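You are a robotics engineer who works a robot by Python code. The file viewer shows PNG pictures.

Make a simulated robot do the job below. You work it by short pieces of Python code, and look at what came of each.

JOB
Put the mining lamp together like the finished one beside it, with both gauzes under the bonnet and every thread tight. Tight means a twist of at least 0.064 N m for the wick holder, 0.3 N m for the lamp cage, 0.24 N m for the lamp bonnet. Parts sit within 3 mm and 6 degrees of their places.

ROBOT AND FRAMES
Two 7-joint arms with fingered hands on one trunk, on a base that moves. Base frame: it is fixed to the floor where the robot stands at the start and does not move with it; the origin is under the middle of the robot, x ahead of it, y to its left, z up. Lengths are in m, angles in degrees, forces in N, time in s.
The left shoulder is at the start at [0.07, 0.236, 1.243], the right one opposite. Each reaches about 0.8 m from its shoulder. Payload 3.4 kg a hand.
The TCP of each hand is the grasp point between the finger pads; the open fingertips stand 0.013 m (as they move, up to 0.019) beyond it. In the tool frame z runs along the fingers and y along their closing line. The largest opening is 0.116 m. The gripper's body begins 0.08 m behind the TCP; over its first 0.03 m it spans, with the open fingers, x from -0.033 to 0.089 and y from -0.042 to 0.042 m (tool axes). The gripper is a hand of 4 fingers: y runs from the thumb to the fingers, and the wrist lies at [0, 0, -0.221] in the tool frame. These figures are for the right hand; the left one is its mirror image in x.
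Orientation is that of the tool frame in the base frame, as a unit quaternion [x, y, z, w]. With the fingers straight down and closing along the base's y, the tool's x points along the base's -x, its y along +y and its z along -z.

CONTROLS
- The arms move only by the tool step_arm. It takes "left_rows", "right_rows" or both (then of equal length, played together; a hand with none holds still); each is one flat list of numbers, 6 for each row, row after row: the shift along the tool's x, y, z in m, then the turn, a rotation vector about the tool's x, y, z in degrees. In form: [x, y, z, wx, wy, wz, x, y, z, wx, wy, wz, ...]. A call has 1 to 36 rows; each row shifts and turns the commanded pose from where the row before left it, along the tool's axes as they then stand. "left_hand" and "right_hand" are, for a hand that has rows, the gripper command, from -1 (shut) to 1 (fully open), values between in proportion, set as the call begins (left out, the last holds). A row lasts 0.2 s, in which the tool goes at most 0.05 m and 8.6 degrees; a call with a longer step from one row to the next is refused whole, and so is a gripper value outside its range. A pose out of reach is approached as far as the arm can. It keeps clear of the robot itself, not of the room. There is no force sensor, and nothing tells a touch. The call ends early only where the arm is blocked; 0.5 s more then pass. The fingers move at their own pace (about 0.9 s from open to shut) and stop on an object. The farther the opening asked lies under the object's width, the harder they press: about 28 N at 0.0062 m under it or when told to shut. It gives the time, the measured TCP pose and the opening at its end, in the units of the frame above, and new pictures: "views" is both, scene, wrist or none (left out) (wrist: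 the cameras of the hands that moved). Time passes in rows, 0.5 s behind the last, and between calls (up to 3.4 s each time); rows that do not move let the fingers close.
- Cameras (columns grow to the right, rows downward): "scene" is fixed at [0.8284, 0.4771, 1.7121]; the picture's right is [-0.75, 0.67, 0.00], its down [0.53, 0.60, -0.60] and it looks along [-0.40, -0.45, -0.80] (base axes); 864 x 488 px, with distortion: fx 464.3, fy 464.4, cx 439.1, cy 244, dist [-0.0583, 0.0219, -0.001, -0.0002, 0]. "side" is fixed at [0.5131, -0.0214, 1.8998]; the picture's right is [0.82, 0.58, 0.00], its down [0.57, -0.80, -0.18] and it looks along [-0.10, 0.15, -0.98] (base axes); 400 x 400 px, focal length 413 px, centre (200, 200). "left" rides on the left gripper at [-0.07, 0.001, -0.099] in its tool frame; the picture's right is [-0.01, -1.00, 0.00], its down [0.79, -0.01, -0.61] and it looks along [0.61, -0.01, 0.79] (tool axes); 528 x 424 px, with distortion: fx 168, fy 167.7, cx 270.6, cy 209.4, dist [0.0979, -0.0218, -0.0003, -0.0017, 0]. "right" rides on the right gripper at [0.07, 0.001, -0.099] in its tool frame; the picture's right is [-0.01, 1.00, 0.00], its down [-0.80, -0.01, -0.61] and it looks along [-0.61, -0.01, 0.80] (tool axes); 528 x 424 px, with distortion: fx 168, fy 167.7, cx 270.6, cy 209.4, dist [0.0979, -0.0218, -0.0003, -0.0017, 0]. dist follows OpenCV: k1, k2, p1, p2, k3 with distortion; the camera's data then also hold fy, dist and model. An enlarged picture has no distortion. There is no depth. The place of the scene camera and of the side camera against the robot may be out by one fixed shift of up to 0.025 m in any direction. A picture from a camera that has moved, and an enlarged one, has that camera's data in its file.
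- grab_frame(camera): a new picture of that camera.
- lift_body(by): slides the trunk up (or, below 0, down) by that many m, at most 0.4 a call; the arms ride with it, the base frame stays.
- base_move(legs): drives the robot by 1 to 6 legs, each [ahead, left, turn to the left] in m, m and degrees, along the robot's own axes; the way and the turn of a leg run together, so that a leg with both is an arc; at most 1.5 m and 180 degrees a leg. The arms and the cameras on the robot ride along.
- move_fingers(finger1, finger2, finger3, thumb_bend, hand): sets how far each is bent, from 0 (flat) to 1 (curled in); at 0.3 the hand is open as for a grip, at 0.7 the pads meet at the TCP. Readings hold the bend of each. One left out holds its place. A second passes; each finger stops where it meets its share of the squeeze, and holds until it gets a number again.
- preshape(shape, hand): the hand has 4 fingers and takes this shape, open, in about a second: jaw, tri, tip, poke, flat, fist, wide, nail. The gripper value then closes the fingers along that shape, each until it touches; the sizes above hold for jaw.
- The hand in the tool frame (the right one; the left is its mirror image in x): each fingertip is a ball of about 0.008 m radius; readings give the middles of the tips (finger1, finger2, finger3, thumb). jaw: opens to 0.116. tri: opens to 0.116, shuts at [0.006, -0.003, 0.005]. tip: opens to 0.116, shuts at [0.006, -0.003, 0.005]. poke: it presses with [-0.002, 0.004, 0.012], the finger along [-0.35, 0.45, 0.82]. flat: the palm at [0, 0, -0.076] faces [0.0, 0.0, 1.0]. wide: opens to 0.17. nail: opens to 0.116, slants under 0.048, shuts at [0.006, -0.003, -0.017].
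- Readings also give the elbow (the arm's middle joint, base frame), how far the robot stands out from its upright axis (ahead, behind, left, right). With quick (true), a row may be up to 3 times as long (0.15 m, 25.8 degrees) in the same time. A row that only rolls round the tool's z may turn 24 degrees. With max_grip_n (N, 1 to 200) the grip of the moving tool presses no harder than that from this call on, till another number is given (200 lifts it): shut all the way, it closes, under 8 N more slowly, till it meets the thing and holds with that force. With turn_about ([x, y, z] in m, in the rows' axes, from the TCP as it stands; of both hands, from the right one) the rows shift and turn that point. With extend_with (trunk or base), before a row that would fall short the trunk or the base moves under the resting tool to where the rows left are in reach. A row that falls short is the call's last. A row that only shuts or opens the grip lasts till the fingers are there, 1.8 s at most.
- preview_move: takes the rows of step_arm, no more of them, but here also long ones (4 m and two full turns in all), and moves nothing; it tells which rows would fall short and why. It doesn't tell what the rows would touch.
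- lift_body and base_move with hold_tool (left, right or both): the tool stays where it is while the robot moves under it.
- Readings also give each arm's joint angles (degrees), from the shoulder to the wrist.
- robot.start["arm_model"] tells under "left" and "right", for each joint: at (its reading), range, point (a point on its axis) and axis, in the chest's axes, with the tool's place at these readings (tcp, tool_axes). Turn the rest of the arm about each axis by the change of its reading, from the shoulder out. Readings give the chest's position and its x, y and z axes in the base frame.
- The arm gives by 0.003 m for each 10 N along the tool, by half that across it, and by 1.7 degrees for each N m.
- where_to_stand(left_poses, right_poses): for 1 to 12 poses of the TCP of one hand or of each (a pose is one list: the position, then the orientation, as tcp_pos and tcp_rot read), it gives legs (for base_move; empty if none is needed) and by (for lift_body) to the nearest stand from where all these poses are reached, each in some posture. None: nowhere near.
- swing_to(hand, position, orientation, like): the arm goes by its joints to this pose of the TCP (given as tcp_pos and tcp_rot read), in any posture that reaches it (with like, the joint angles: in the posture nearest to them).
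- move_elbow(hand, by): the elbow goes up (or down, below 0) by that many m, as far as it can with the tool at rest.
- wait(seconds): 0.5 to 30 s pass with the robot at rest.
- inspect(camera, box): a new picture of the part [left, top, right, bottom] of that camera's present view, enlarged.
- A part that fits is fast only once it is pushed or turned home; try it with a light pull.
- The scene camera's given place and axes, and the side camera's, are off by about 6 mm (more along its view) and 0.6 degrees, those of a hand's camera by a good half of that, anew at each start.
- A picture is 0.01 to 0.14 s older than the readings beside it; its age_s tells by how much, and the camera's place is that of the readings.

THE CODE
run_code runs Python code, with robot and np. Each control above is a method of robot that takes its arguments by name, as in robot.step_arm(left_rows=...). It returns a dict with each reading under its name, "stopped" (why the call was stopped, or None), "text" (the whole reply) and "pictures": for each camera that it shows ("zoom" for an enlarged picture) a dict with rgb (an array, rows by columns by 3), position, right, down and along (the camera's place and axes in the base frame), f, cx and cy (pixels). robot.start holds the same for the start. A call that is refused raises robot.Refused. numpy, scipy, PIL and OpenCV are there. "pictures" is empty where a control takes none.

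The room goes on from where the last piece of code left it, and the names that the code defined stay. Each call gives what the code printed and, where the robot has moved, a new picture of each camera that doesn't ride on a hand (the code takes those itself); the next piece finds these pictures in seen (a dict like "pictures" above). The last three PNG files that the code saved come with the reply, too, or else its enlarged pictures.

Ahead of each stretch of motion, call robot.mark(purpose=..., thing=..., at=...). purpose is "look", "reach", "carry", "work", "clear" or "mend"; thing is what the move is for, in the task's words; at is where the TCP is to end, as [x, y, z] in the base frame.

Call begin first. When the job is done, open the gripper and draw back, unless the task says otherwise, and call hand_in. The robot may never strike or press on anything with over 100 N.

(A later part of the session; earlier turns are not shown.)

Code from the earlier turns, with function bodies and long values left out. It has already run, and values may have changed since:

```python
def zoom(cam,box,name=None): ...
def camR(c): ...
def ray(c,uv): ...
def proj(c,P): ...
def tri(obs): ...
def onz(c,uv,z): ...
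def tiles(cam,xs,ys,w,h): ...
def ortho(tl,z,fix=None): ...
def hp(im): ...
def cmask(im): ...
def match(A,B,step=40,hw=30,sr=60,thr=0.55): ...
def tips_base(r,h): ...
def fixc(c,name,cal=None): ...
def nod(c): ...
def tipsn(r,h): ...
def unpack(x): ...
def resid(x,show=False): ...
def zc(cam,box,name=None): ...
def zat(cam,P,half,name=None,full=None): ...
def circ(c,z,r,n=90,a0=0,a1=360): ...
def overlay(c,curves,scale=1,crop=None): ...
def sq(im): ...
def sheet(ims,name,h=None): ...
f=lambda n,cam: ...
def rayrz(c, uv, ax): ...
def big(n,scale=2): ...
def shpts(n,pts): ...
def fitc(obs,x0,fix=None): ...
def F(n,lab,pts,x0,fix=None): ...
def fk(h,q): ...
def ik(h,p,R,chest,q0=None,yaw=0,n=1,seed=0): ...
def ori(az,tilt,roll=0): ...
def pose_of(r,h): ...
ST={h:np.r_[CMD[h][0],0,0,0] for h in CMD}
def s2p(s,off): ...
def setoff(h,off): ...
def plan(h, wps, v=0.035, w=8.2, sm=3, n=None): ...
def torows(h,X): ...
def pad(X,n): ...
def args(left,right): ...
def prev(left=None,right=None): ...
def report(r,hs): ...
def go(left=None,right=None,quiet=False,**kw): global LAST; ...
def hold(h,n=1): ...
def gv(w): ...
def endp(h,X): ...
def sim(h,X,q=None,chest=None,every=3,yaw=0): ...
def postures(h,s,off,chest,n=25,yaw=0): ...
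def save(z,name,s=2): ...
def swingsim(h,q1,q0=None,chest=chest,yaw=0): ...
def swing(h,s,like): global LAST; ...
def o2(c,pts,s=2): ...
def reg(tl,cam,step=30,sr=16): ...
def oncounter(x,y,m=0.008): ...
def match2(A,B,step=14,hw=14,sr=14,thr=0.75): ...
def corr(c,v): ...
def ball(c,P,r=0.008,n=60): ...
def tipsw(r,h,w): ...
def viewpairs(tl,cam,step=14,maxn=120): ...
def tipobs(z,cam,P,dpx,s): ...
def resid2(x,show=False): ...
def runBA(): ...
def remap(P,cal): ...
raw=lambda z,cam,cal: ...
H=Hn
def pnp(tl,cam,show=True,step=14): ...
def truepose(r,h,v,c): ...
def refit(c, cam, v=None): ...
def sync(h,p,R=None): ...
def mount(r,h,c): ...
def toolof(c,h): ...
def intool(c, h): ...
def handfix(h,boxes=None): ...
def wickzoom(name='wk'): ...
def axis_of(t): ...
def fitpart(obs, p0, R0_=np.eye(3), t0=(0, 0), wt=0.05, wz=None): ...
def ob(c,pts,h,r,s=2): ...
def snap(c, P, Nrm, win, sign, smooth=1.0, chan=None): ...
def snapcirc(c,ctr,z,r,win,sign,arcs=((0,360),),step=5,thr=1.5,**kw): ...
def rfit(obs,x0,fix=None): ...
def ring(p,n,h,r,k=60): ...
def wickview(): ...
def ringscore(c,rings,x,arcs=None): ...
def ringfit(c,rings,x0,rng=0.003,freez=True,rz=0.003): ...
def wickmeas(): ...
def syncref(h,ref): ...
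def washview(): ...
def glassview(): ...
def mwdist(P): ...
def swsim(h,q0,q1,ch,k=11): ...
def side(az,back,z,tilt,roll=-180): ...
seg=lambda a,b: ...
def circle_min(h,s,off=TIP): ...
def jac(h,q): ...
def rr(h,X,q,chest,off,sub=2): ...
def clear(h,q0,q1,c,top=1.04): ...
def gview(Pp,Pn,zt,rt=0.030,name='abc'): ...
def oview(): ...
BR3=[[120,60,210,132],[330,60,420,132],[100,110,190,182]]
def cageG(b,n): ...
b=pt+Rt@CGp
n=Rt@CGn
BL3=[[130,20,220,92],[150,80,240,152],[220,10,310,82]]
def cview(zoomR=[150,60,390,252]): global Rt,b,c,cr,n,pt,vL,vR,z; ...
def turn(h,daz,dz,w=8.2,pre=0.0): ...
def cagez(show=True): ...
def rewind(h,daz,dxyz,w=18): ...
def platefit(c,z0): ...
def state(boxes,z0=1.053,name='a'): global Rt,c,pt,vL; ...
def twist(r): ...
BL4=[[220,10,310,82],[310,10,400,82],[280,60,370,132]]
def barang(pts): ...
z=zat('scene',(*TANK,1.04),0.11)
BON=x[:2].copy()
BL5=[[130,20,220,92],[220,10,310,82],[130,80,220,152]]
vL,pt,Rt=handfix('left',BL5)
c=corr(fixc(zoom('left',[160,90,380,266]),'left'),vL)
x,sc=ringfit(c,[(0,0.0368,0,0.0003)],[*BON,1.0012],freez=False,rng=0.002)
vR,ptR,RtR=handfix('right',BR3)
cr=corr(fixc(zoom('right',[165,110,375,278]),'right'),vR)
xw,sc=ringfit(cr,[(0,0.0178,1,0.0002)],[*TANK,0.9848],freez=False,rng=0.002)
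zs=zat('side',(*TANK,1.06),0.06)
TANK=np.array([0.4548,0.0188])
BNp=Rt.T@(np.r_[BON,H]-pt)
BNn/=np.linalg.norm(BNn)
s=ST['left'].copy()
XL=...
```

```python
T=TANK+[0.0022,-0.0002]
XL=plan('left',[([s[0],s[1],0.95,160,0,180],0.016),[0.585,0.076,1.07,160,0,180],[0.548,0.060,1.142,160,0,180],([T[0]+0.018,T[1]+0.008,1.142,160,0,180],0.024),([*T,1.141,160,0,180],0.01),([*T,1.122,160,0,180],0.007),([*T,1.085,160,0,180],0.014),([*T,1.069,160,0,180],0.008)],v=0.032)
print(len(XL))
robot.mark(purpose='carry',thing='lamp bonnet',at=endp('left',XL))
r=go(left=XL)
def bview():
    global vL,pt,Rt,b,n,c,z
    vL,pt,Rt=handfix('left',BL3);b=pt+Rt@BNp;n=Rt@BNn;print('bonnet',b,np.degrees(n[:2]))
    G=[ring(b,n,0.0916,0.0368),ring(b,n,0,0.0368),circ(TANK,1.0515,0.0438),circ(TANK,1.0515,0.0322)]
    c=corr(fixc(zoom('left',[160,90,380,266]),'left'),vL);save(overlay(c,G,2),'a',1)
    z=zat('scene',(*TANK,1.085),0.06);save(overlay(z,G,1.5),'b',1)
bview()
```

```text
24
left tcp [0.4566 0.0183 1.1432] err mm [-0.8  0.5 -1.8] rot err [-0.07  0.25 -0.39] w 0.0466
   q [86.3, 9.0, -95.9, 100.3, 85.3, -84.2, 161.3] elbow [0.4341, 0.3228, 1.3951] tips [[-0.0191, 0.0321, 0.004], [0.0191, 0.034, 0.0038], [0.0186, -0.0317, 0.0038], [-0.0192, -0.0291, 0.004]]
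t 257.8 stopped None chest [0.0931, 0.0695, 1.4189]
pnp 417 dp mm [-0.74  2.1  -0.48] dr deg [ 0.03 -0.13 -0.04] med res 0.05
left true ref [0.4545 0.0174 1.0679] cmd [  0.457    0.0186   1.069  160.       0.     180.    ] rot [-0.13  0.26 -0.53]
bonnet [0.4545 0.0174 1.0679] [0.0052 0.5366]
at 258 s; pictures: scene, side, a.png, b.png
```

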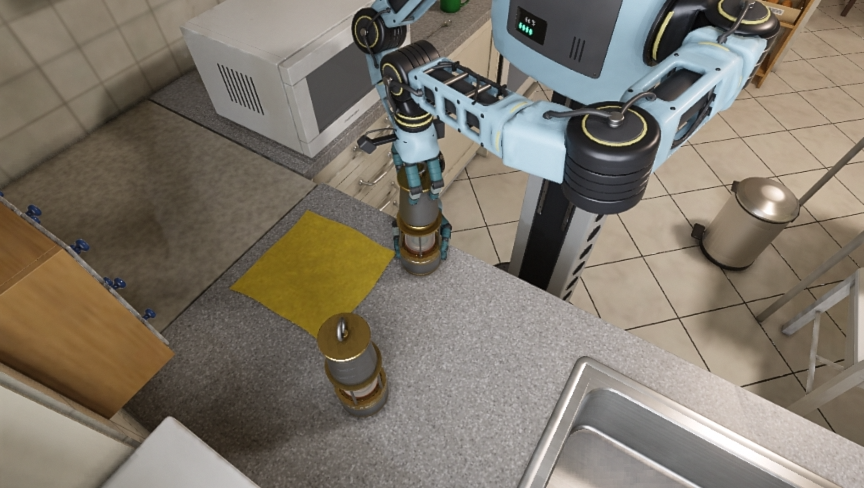

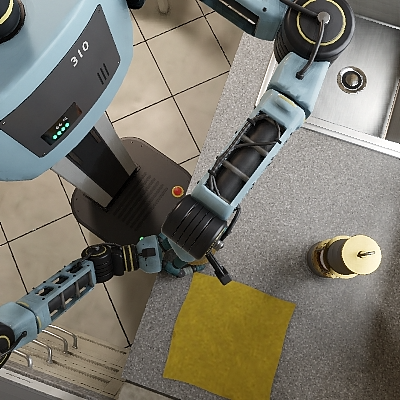

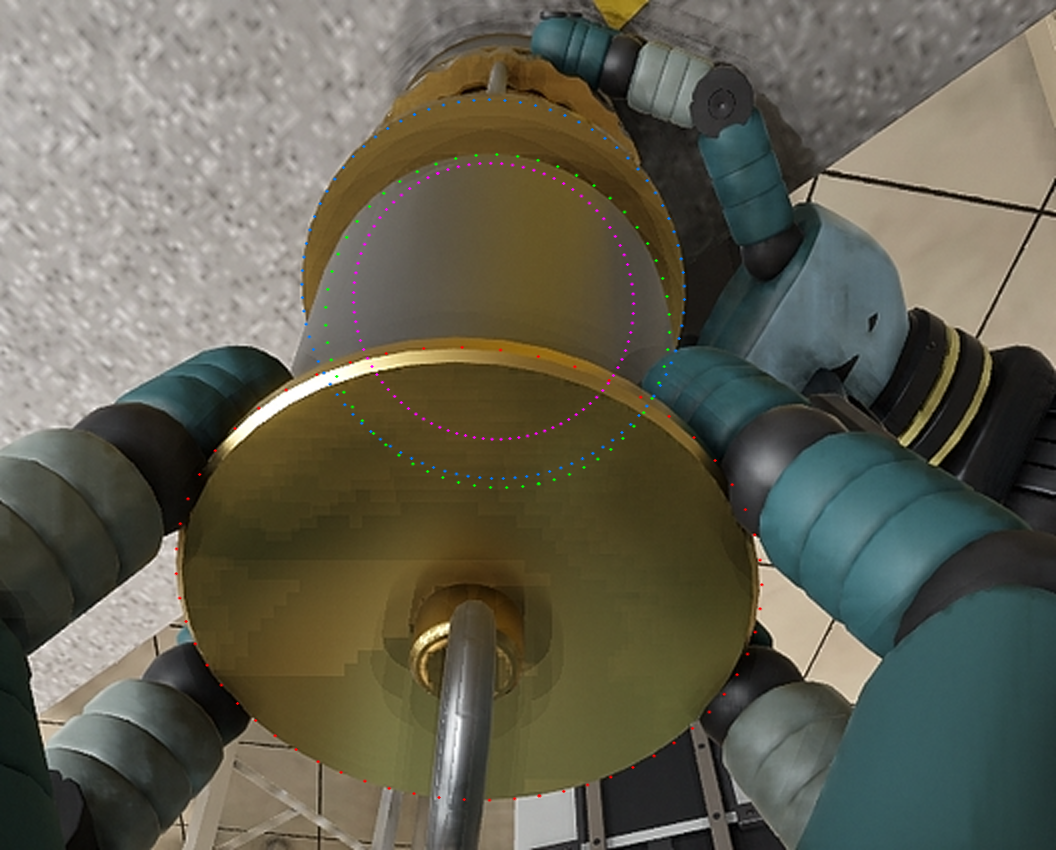

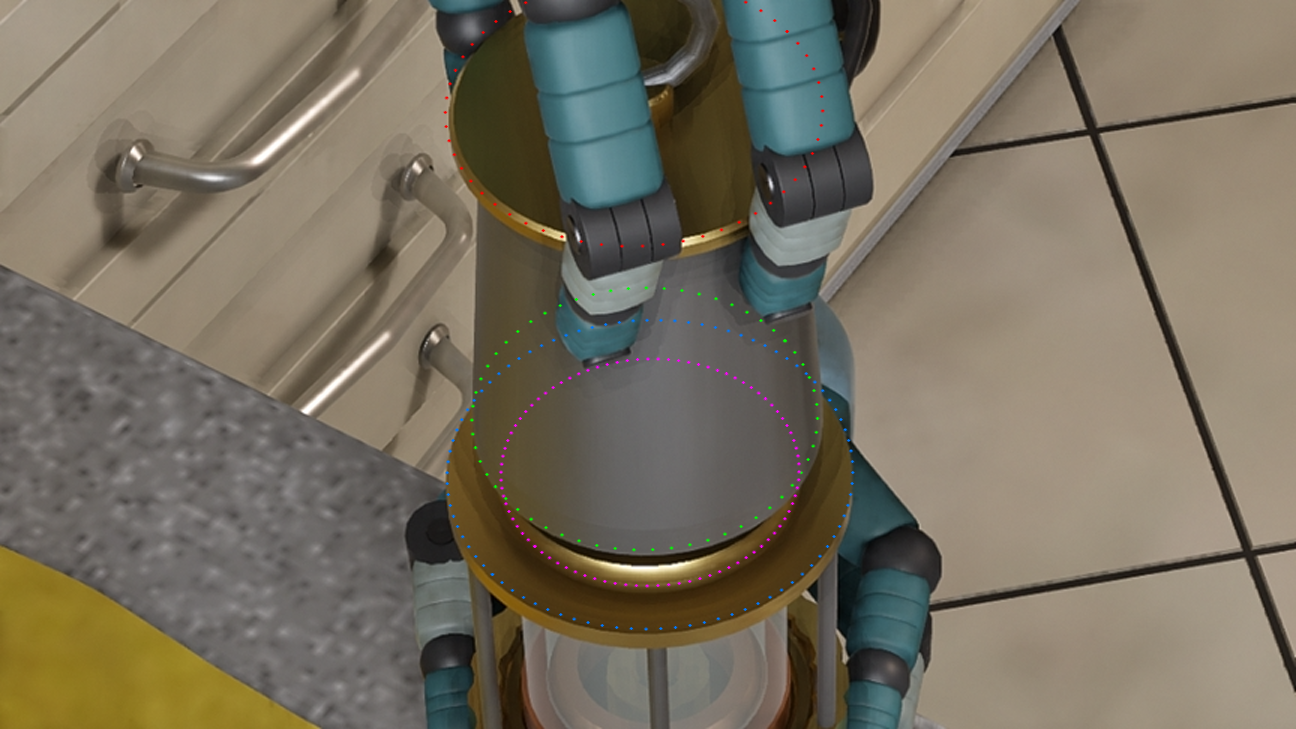

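```python
s=ST['left']+[0.0003,0.0008,0,0,0,0]
a=s.copy();a[2]=1.063;g_=s.copy();g_[2]=1.0545
XL=plan('left',[(a,0.003),(g_,0.0025)])
robot.mark(purpose='carry',thing='lamp bonnet',at=endp('left',XL))
r=go(left=XL);bview()
```

```text
left tcp [0.4562 0.0177 1.1304] err mm [-1.5 -0.9 -0.1] rot err [-0.07  0.25 -0.28] w 0.0466
   q [85.1, 9.0, -97.0, 99.8, 83.9, -83.1, 161.2] elbow [0.4322, 0.3228, 1.3913] tips [[-0.0191, 0.0321, 0.004], [0.0191, 0.034, 0.0038], [0.0186, -0.0317, 0.0038], [-0.0192, -0.0291, 0.004]]
t 260.1 stopped None chest [0.093, 0.069, 1.4189]
pnp 390 dp mm [ 0.12  0.02 -0.36] dr deg [-0.08  0.03 -0.08] med res 0.05
left true ref [0.4551 0.0181 1.0554] cmd [  0.4573   0.0194   1.0545 160.       0.     180.    ] rot [-0.14  0.26 -0.46]
bonnet [0.4551 0.0181 1.0554] [0.0095 0.5428]
at 260 s; pictures: scene, side, a.png, b.png
```

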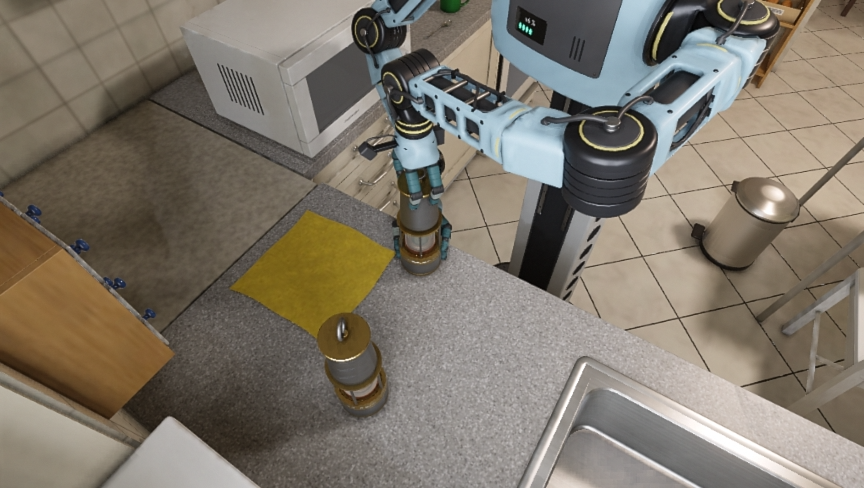

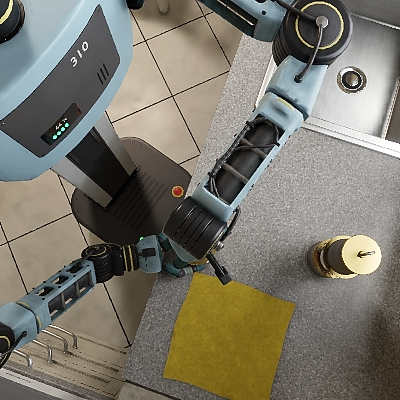

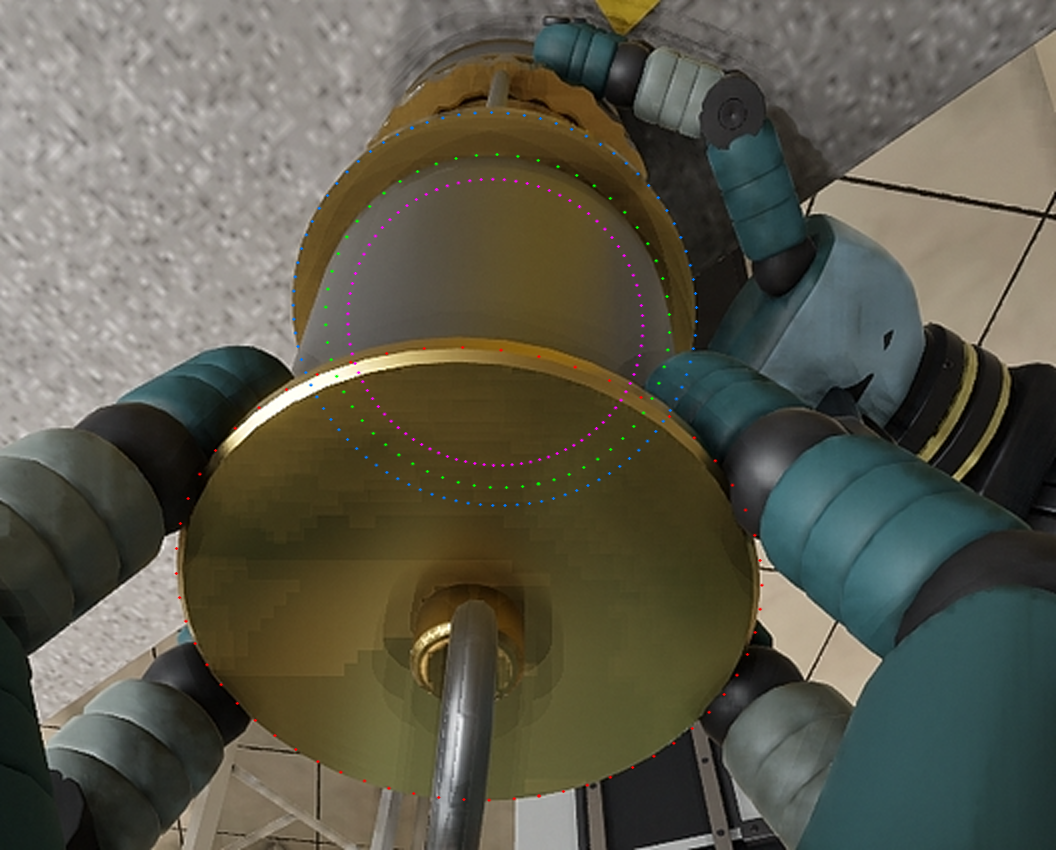

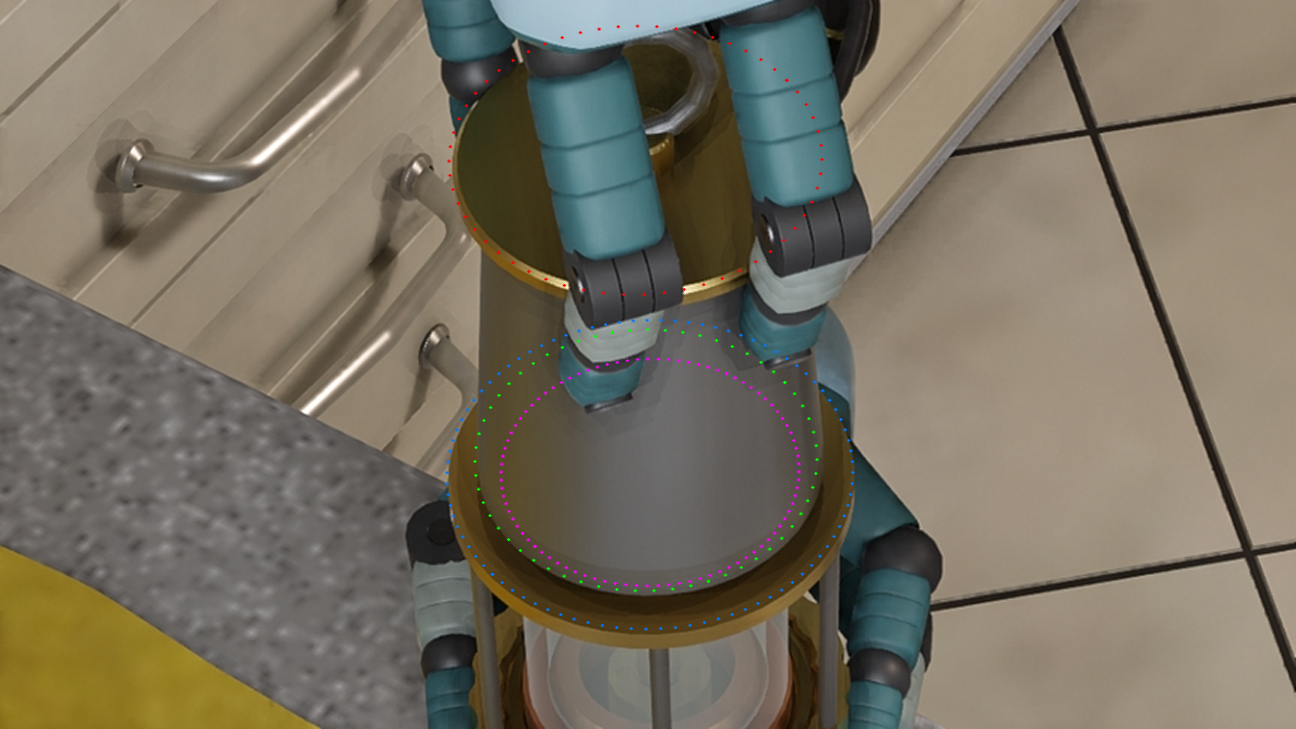

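```python
setoff('left',[0.0009,0.0008,0.076])
XL=turn('left',-324,-0.0013,w=10.5)
robot.mark(purpose='work',thing='lamp bonnet',at=endp('left',XL))
r=go(left=XL,quick=True);twist(r)
BL6=[[130,20,220,92],[220,10,310,82],[310,20,400,92]]
def bstate(boxes,z0):
    global vL,pt,Rt,c,z
    vL,pt,Rt=handfix('left',boxes)
    c=corr(fixc(zoom('left',[160,90,380,266]),'left'),vL)
    x,sc=ringfit(c,[(0,0.0358,0,0.0002),(-0.0008,0.0366,0,0.0002)],[*TANK,z0],rng=0.002);print('cap top',x,'rel to tool',Rt.T@(x-pt))
    save(overlay(c,[circ(x[:2],x[2],0.0358),circ(TANK,1.0515,0.0438)],2),'a',1)
    z=zat('scene',(*TANK,1.085),0.06);save(overlay(z,[circ(TANK,1.0515,0.0438),circ(TANK,1.0515,0.0368),circ(TANK,1.1433,0.0362)],1.5),'b',1)
    return x
x=bstate(BL6,1.146)
```

```text
left tcp [0.4572 0.02   1.1305] err mm [-1.   0.8  1.3] rot err [-0.26  0.19 -0.26] w 0.0466
   q [88.6, 8.4, -101.6, 99.5, 86.7, -78.4, -162.6] elbow [0.4351, 0.3169, 1.4098] tips [[-0.0191, 0.0321, 0.004], [0.0191, 0.034, 0.0038], [0.0186, -0.0317, 0.0038], [-0.0192, -0.0291, 0.004]]
t 267.3 stopped None chest [0.0941, 0.0691, 1.426]
az -164.0 yaw err left, right [-0.26 -0.13] j7 -162.6
pnp 217 dp mm [ 0.2   1.69 -0.72] dr deg [-0.07 -0.17 -0.04] med res 0.05
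left true ref [0.4558 0.0185 1.0539] cmd [   0.4571    0.0197    1.0532 -164.        0.      180.    ] rot [-0.32  0.19 -0.35]
cap top [0.4555 0.0189 1.1463] rel to tool [ 0.0015  0.0009 -0.0164]
at 267 s; pictures: scene, side, a.png, b.png
```

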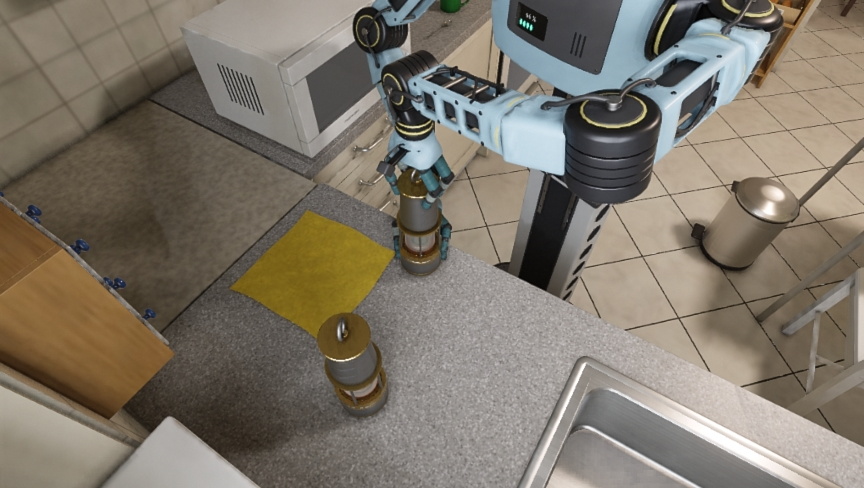

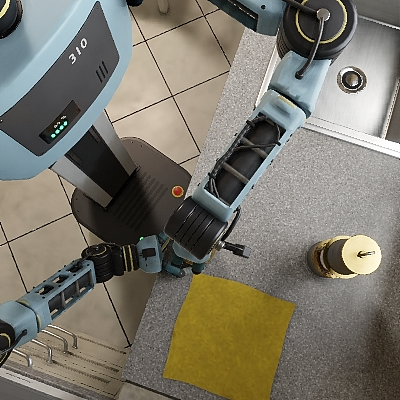

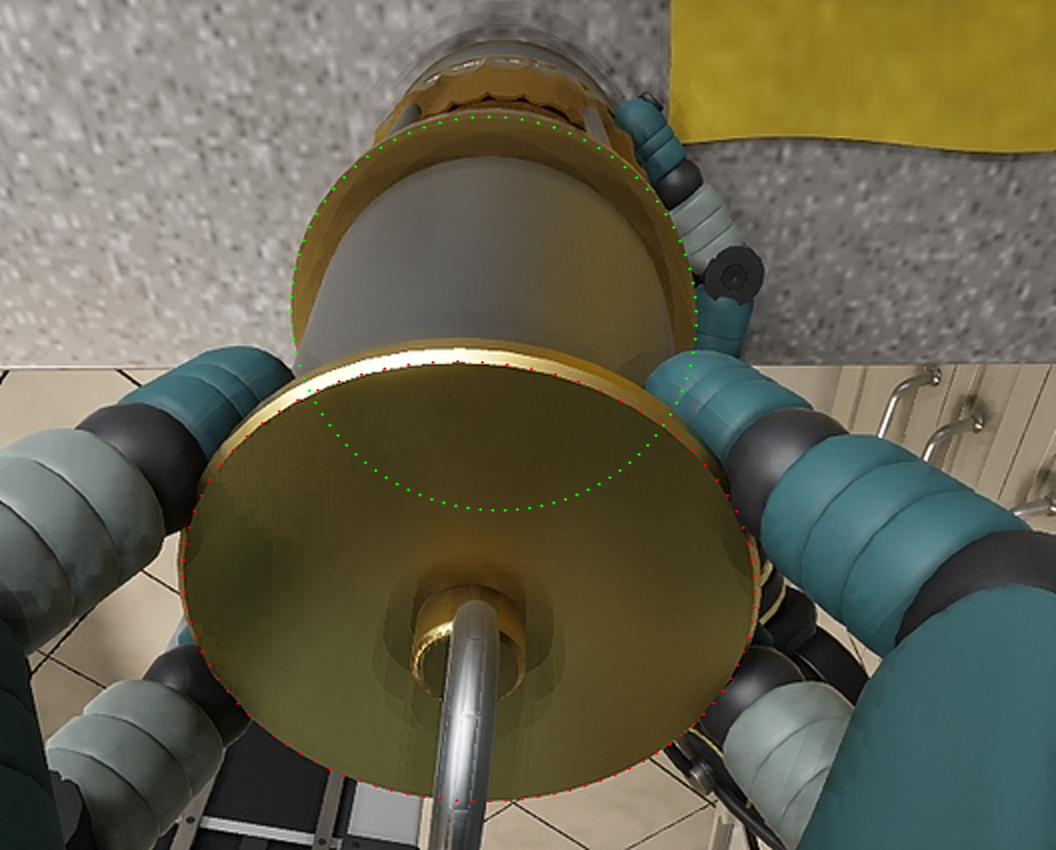

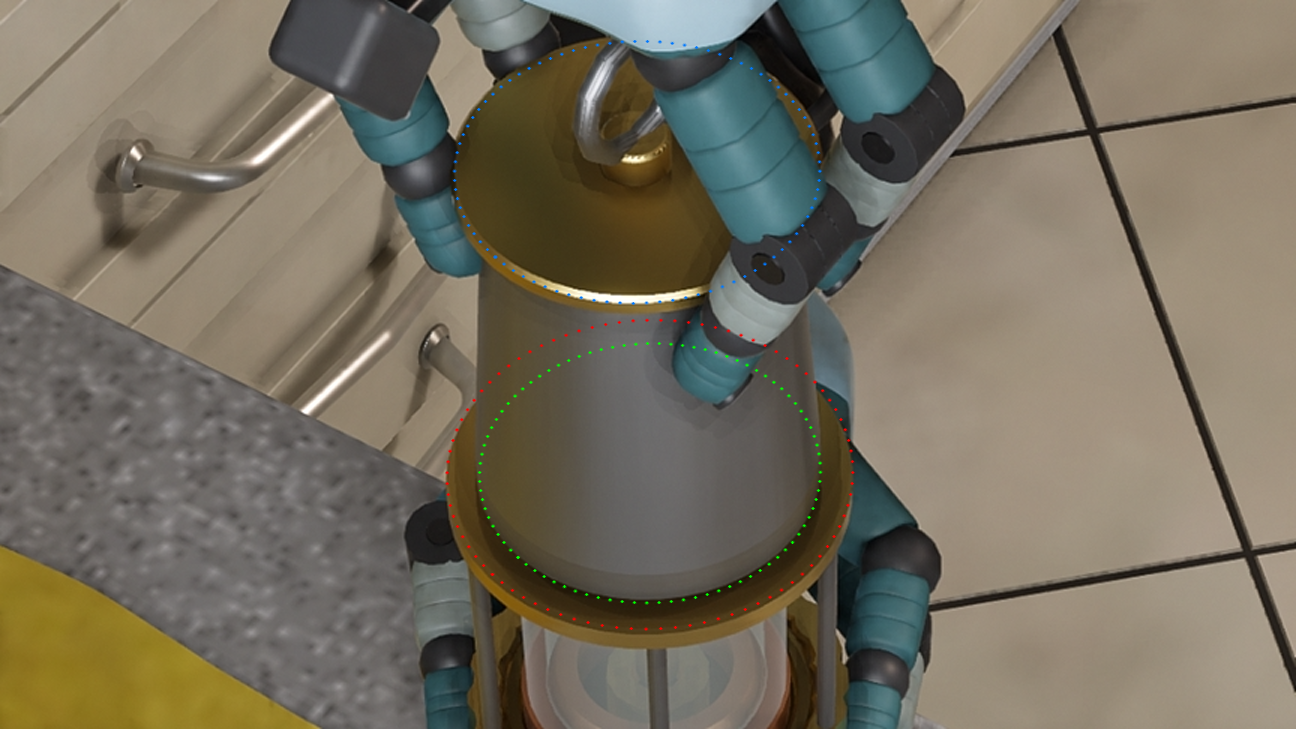

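```python
setoff('left',[0,0,0.076]);s=ST['left'];print(s)
XL=rewind('left',324,[0.4572-s[0],0.0198-s[1],0.0])
robot.mark(purpose='work',thing='lamp bonnet',at=endp('left',XL))
r=go(left=XL,left_hand=gv(0.07),quick=True)
r=go(left=hold('left',3),left_hand=-1,max_grip_n=20);twist(r)
x=bstate(BL3,1.146)
```

```text
[   0.4582    0.0192    1.0532 -164.        0.      180.    ]
left tcp [0.456  0.0191 1.1297] err mm [-1.2 -0.7  0.5] rot err [-0.03  0.47 -0.39] w 0.0683
   q [83.7, 9.3, -96.8, 99.8, 82.8, -83.3, 161.0] elbow [0.4343, 0.3205, 1.391] tips [[-0.0186, 0.0426, 0.0039], [0.0194, 0.0434, 0.004], [0.0188, -0.0428, 0.0039], [-0.0185, -0.0433, 0.0044]]
t 273.0 stopped None chest [0.094, 0.0695, 1.4237]
left tcp [0.4556 0.0188 1.1295] err mm [-1.6 -1.   0.3] rot err [ 0.08  0.45 -0.51] w 0.05
   q [83.7, 9.2, -96.9, 99.7, 82.8, -83.3, 160.9] elbow [0.4343, 0.3205, 1.391] tips [[-0.0191, 0.0326, 0.0047], [0.0191, 0.0316, 0.0046], [0.0191, -0.0333, 0.0034], [-0.0197, -0.033, 0.004]]
t 274.6 stopped None chest [0.0938, 0.0693, 1.4237]
az 160.0 yaw err left, right [-0.51  0.11] j7 160.9
pnp 392 dp mm [-1.01  1.07 -0.73] dr deg [ 0.04 -0.03 -0.02] med res 0.05
left true ref [0.454 0.019 1.054] cmd [  0.4572   0.0198   1.0532 160.       0.     180.    ] rot [-0.06  0.52 -0.56]
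cap top [0.4558 0.0183 1.1464] rel to tool [-0.0011 -0.0004 -0.0164]
at 275 s; pictures: scene, side, a.png, b.png
```

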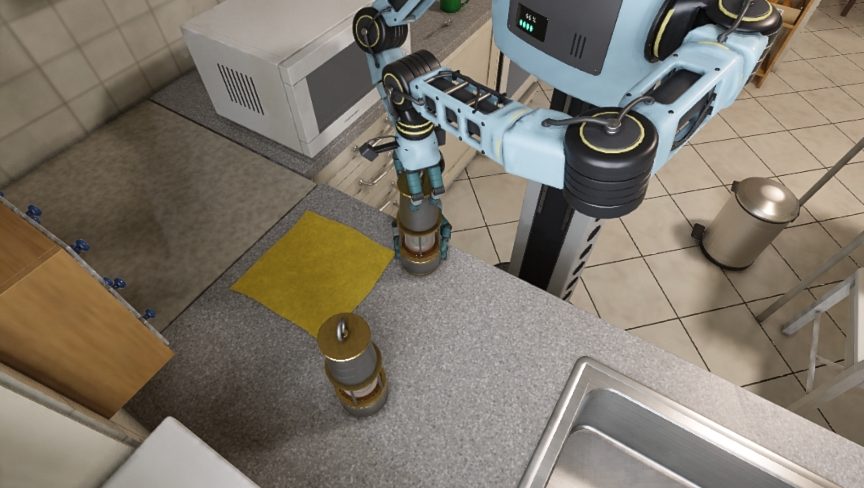

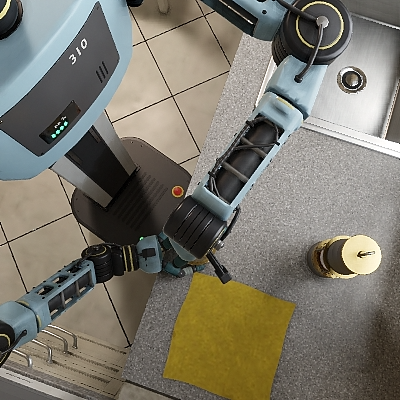

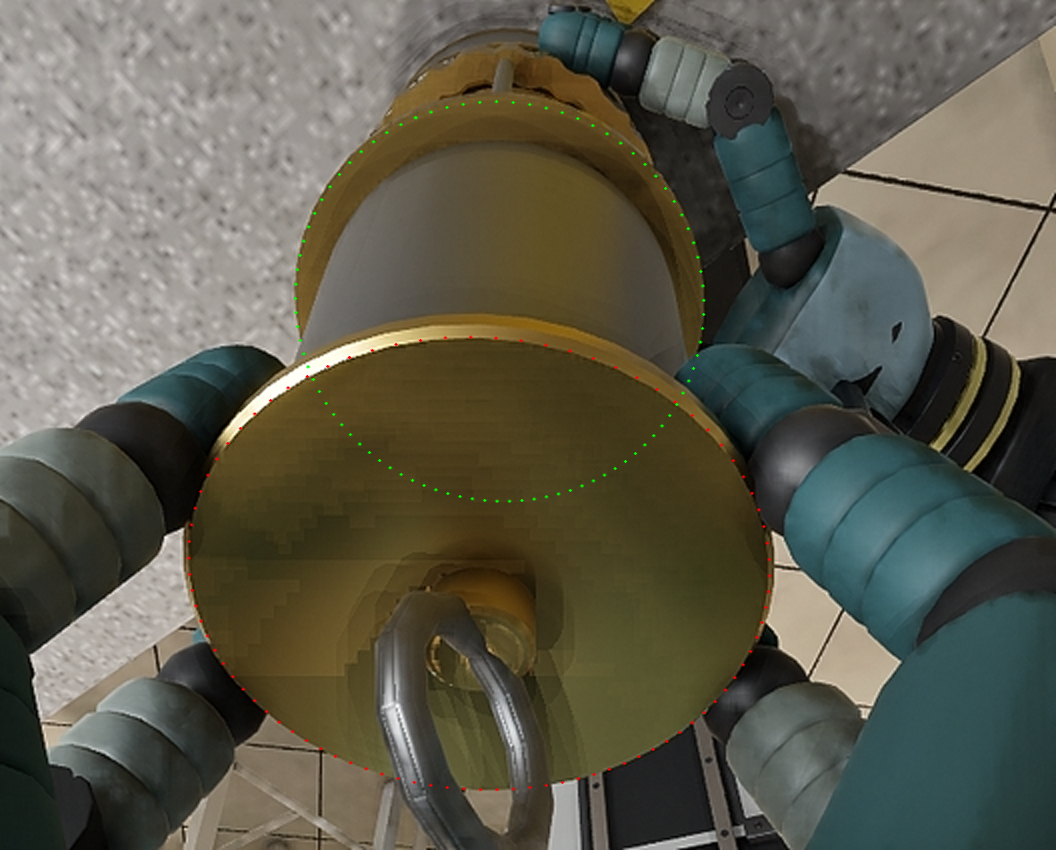

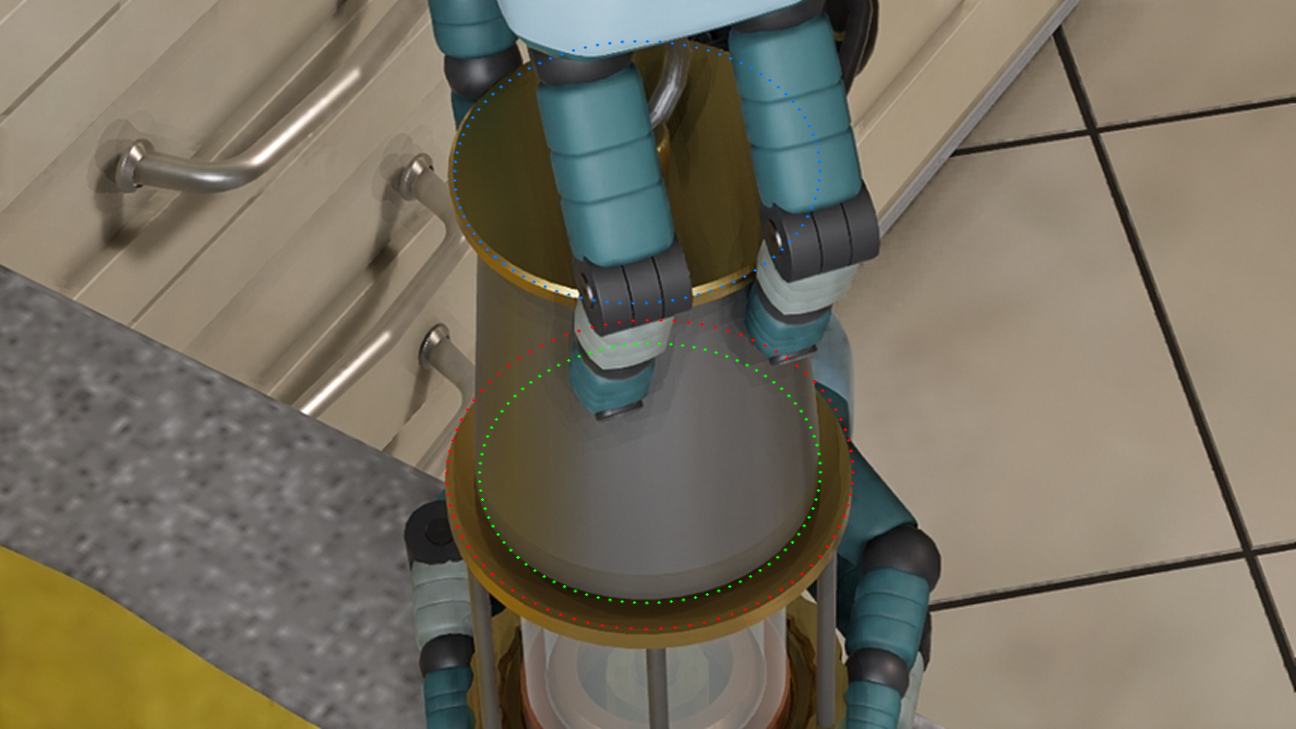

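```python
setoff('left',[-0.0011,-0.0004,0.076])
XL=turn('left',-324,-0.0014,w=12,pre=0.0006)
robot.mark(purpose='work',thing='lamp bonnet',at=endp('left',XL))
r=go(left=XL,quick=True);twist(r)
x=bstate(BL6,1.145)
```

```text
left tcp [0.4541 0.0193 1.1276] err mm [-2.8  0.2  0.4] rot err [ 0.08  0.24 -0.6 ] w 0.0496
   q [90.3, 8.2, -102.2, 100.0, 88.3, -78.0, -162.6] elbow [0.4341, 0.3148, 1.4138] tips [[-0.0183, 0.0315, 0.0041], [0.0191, 0.0316, 0.0046], [0.0189, -0.0324, 0.0038], [-0.019, -0.0332, 0.0043]]
t 281.0 stopped None chest [0.0928, 0.0693, 1.4186]
az -164.0 yaw err left, right [-0.6  -0.24] j7 -162.6
pnp 226 dp mm [-0.85  2.19 -0.55] dr deg [-0.02 -0.02 -0.04] med res 0.05
left true ref [0.4556 0.0184 1.0525] cmd [   0.4581    0.019     1.0512 -164.        0.      180.    ] rot [-0.14  0.26 -0.66]
cap top [0.4562 0.0188 1.145 ] rel to tool [-0.0012 -0.0002 -0.0165]
at 281 s; pictures: scene, side, a.png, b.png
```

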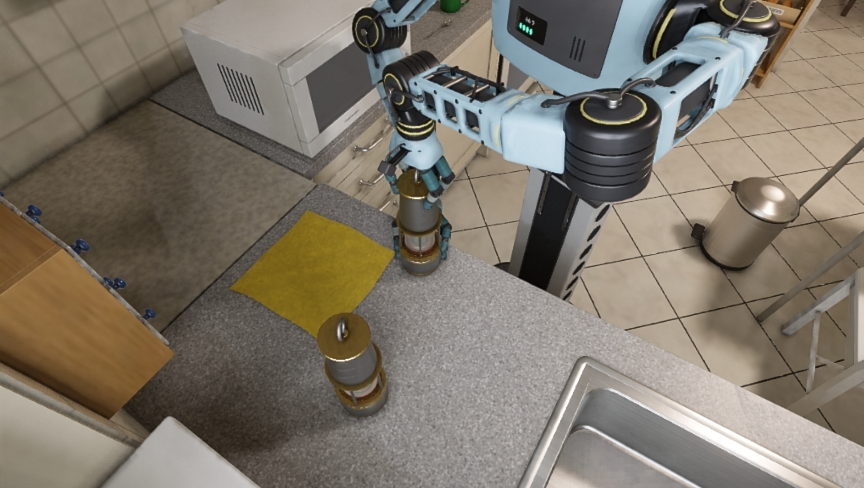

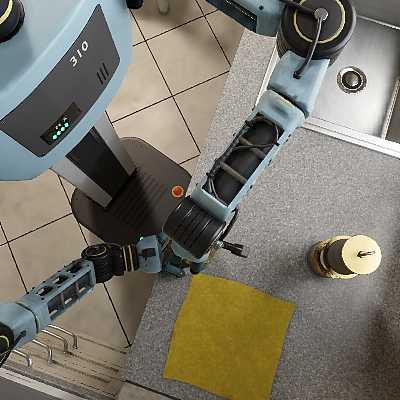

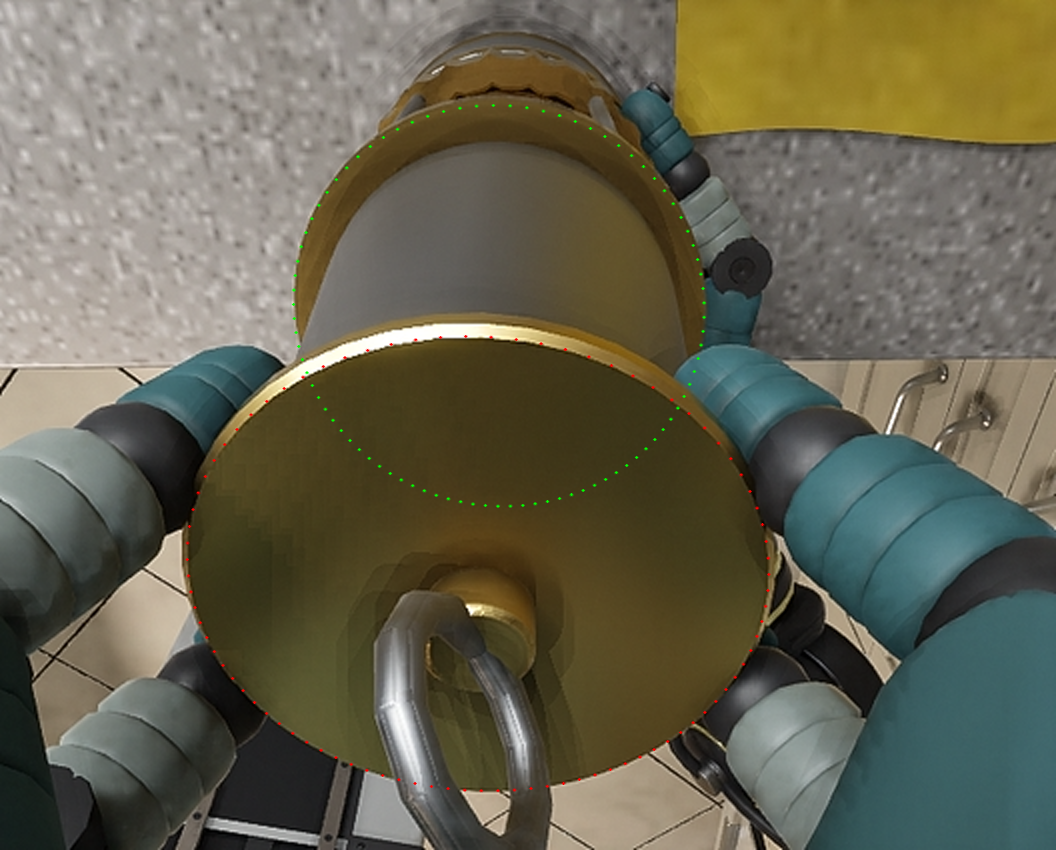

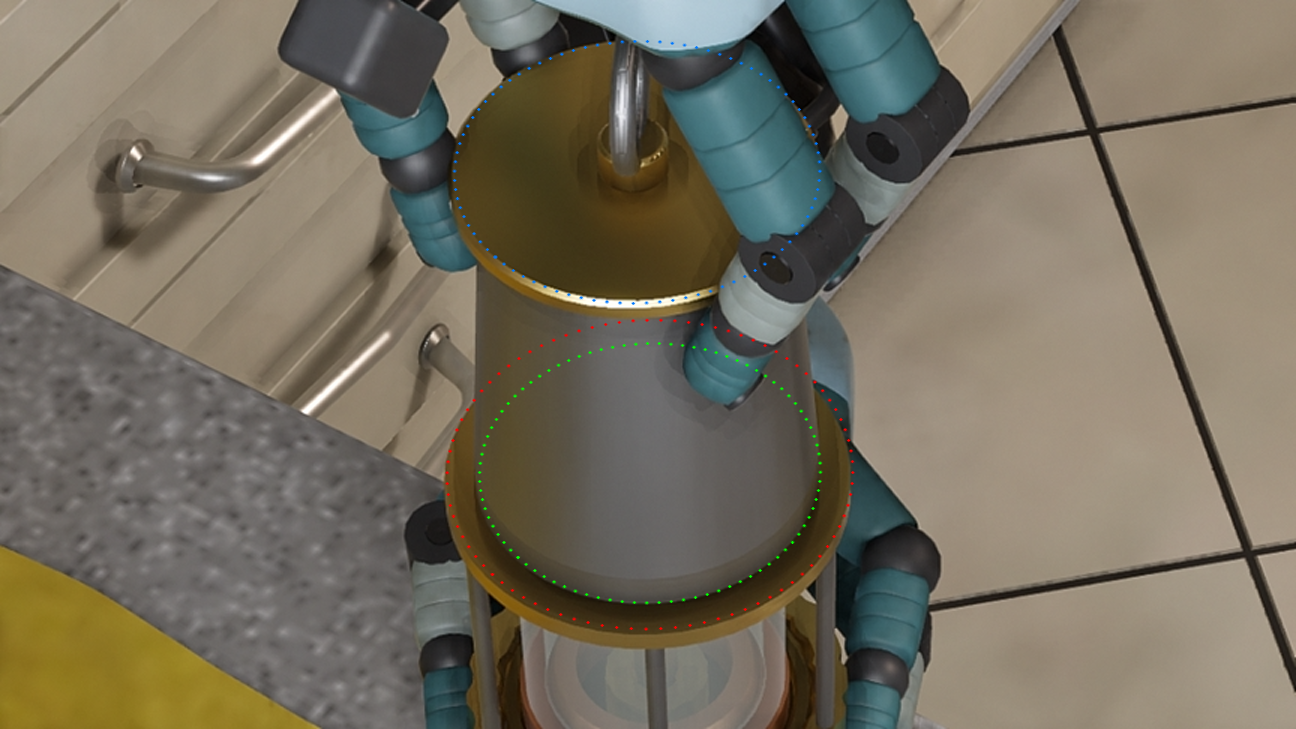

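```python
setoff('left',[0,0,0.076]);s=ST['left'];print(s)
XL=rewind('left',324,[0.4576-s[0],0.0196-s[1],0.0])
robot.mark(purpose='work',thing='lamp bonnet',at=endp('left',XL))
r=go(left=XL,left_hand=gv(0.07),quick=True)
r=go(left=hold('left',3),left_hand=-1,max_grip_n=20);twist(r)
x=bstate(BL3,1.145);rel=Rt.T@(x-pt)
assert abs(rel[0])<0.003 and abs(rel[1])<0.003
setoff('left',[rel[0],rel[1],0.076])
XL=turn('left',-225,-0.0010,w=11,pre=0.0005)
robot.mark(purpose='work',thing='lamp bonnet',at=endp('left',XL))
r=go(left=XL,quick=True);twist(r)
x=bstate(BL4,1.144);vR,ptR,RtR=handfix('right',BR3)
```

```text
[   0.4569    0.0191    1.0512 -164.        0.      180.    ]
left tcp [0.4568 0.021  1.1252] err mm [-0.8  1.4 -2. ] rot err [ 0.04  0.23 -0.04] w 0.0697
   q [83.4, 9.2, -97.2, 99.5, 82.2, -83.0, 161.1] elbow [0.4337, 0.3227, 1.3886] tips [[-0.0192, 0.0437, 0.0058], [0.019, 0.0429, 0.0043], [0.0184, -0.0436, 0.0047], [-0.0189, -0.0426, 0.0048]]
t 286.6 stopped None chest [0.094, 0.0693, 1.4242]
left tcp [0.4567 0.0199 1.126 ] err mm [-0.9  0.3 -1.2] rot err [ 0.15  0.21 -0.39] w 0.0492
   q [83.3, 9.1, -97.3, 99.5, 82.2, -83.0, 160.9] elbow [0.431, 0.3221, 1.3889] tips [[-0.0192, 0.0316, 0.0055], [0.0192, 0.0321, 0.0039], [0.019, -0.0339, 0.0041], [-0.0191, -0.0321, 0.0041]]
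t 288.2 stopped None chest [0.0941, 0.069, 1.4242]
az 160.0 yaw err left, right [-0.39  0.09] j7 160.9
pnp 383 dp mm [-0.93  0.11 -0.74] dr deg [-0.04 -0.03  0.04] med res 0.05
left true ref [0.4552 0.0186 1.0502] cmd [  0.4576   0.0196   1.0512 160.       0.     180.    ] rot [ 0.01  0.28 -0.52]
cap top [0.4557 0.0185 1.145 ] rel to tool [ 0.     -0.     -0.0188]
left tcp [0.456  0.0195 1.1249] err mm [-1.5 -0.1 -0.8] rot err [-0.07  0.32 -0.25] w 0.0488
   q [89.2, 8.5, -101.9, 99.6, 87.4, -78.0, -63.7] elbow [0.4341, 0.3191, 1.4119] tips [[-0.0187, 0.0318, 0.0048], [0.0192, 0.0321, 0.0039], [0.019, -0.0339, 0.0041], [-0.0191, -0.0321, 0.0041]]
t 293.5 stopped None chest [0.0938, 0.0705, 1.4204]
az -65.0 yaw err left, right [-0.25 -0.24] j7 -63.7
pnp 437 dp mm [-2.35  0.08  0.34] dr deg [ 0.1  -0.04 -0.04] med res 0.05
left true ref [0.4561 0.0192 1.0494] cmd [  0.4576   0.0196   1.0497 -65.       0.     180.    ] rot [-0.12  0.28 -0.37]
cap top [0.4566 0.0194 1.1441] rel to tool [ 0.0001  0.     -0.0187]
pnp 1232 dp mm [0.65 0.94 0.98] dr deg [-0.13 -0.08 -0.08] med res 0.06
right true ref [0.4545 0.0176 0.9392] cmd [   0.4545    0.0198    0.94     46.       79.     -180.    ] rot [-0.15 -0.27 -0.29]
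at 293 s; pictures: scene, side, a.png, b.png
```

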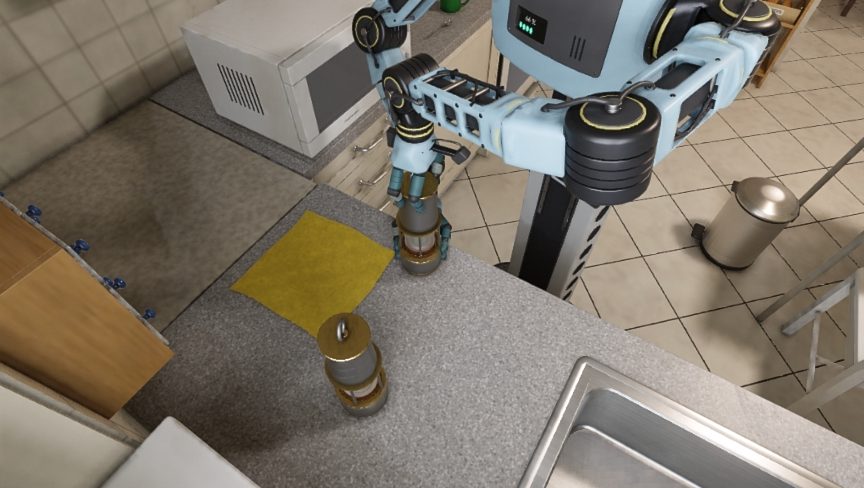

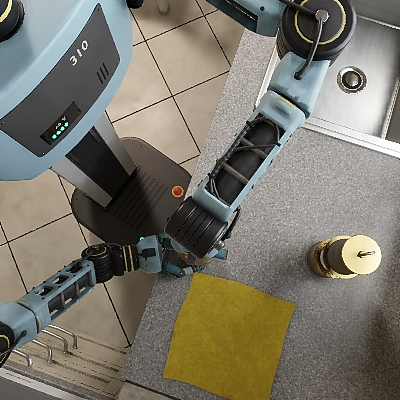

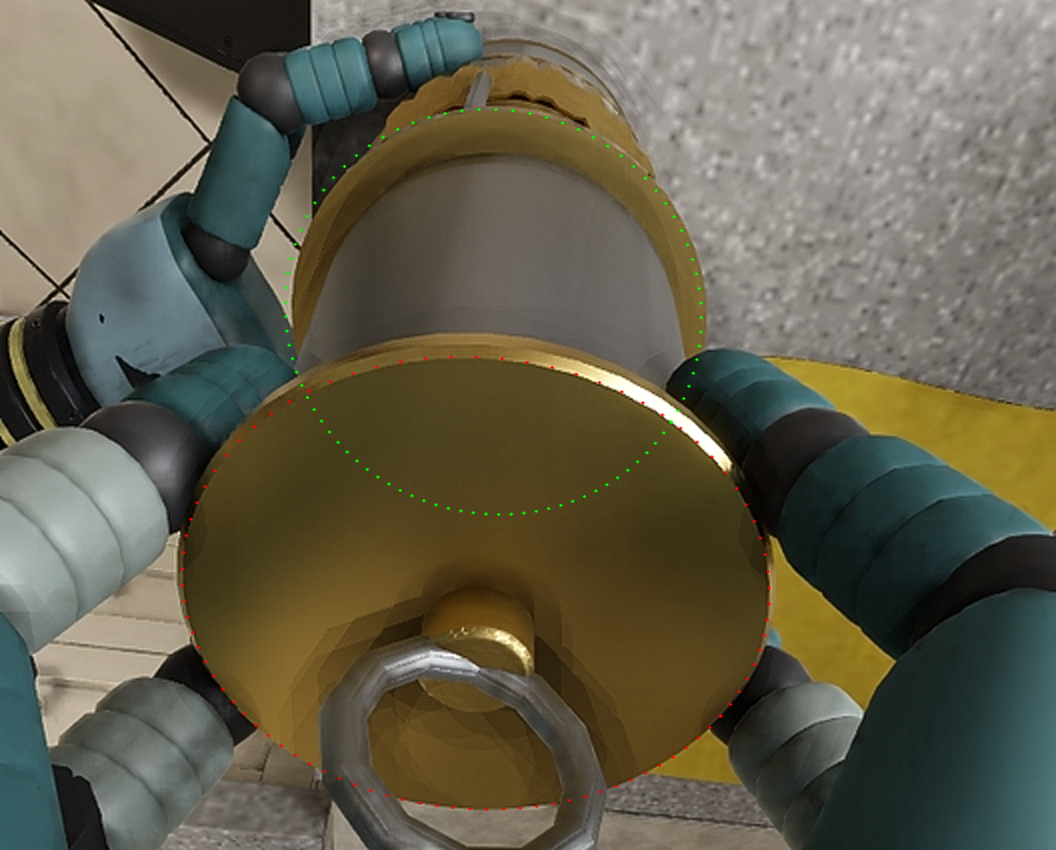

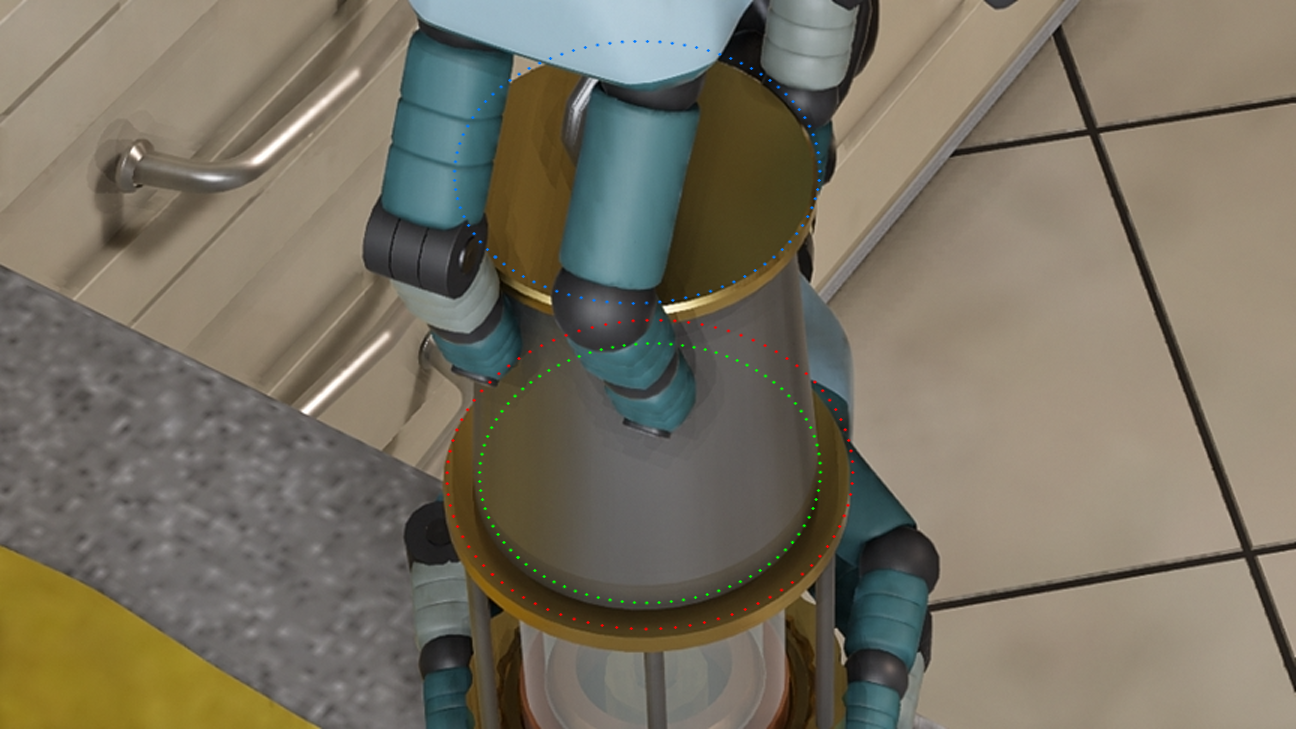

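```python
XL=turn('left',-99,-0.0004,w=7)
robot.mark(purpose='work',thing='lamp bonnet',at=endp('left',XL))
r=go(left=XL);twist(r)
x=bstate(BL6,1.1436);vR,ptR,RtR=handfix('right',BR3)
cr=fixc(zoom('right',[165,110,375,278]),'right');save(cr,'c',2)
```

```text
left tcp [0.4555 0.0193 1.1245] err mm [-2.1 -0.3 -0.8] rot err [0.08 0.24 0.21] w 0.0488
   q [88.7, 8.1, -102.6, 99.5, 86.7, -77.6, -162.0] elbow [0.4366, 0.3172, 1.4164] tips [[-0.019, 0.0315, 0.0036], [0.0192, 0.0321, 0.0039], [0.019, -0.0339, 0.0041], [-0.0191, -0.0321, 0.0041]]
t 298.4 stopped None chest [0.0935, 0.0708, 1.4255]
az -164.0 yaw err left, right [ 0.21 -0.16] j7 -162.0
pnp 218 dp mm [-1.51  1.61  0.27] dr deg [-0.02  0.01 -0.03] med res 0.05
left true ref [0.4554 0.0187 1.0491] cmd [   0.4576    0.0196    1.0493 -164.        0.      180.    ] rot [-0.08  0.27 -0.07]
cap top [0.456  0.0187 1.1438] rel to tool [-0.0001 -0.0002 -0.0187]
pnp 1206 dp mm [0.57 0.96 1.  ] dr deg [-0.12 -0.09 -0.08] med res 0.06
right true ref [0.4541 0.0173 0.9391] cmd [   0.4545    0.0198    0.94     46.       79.     -180.    ] rot [-0.17 -0.36 -0.25]
at 298 s; pictures: scene, side, a.png, b.png, c.png
```

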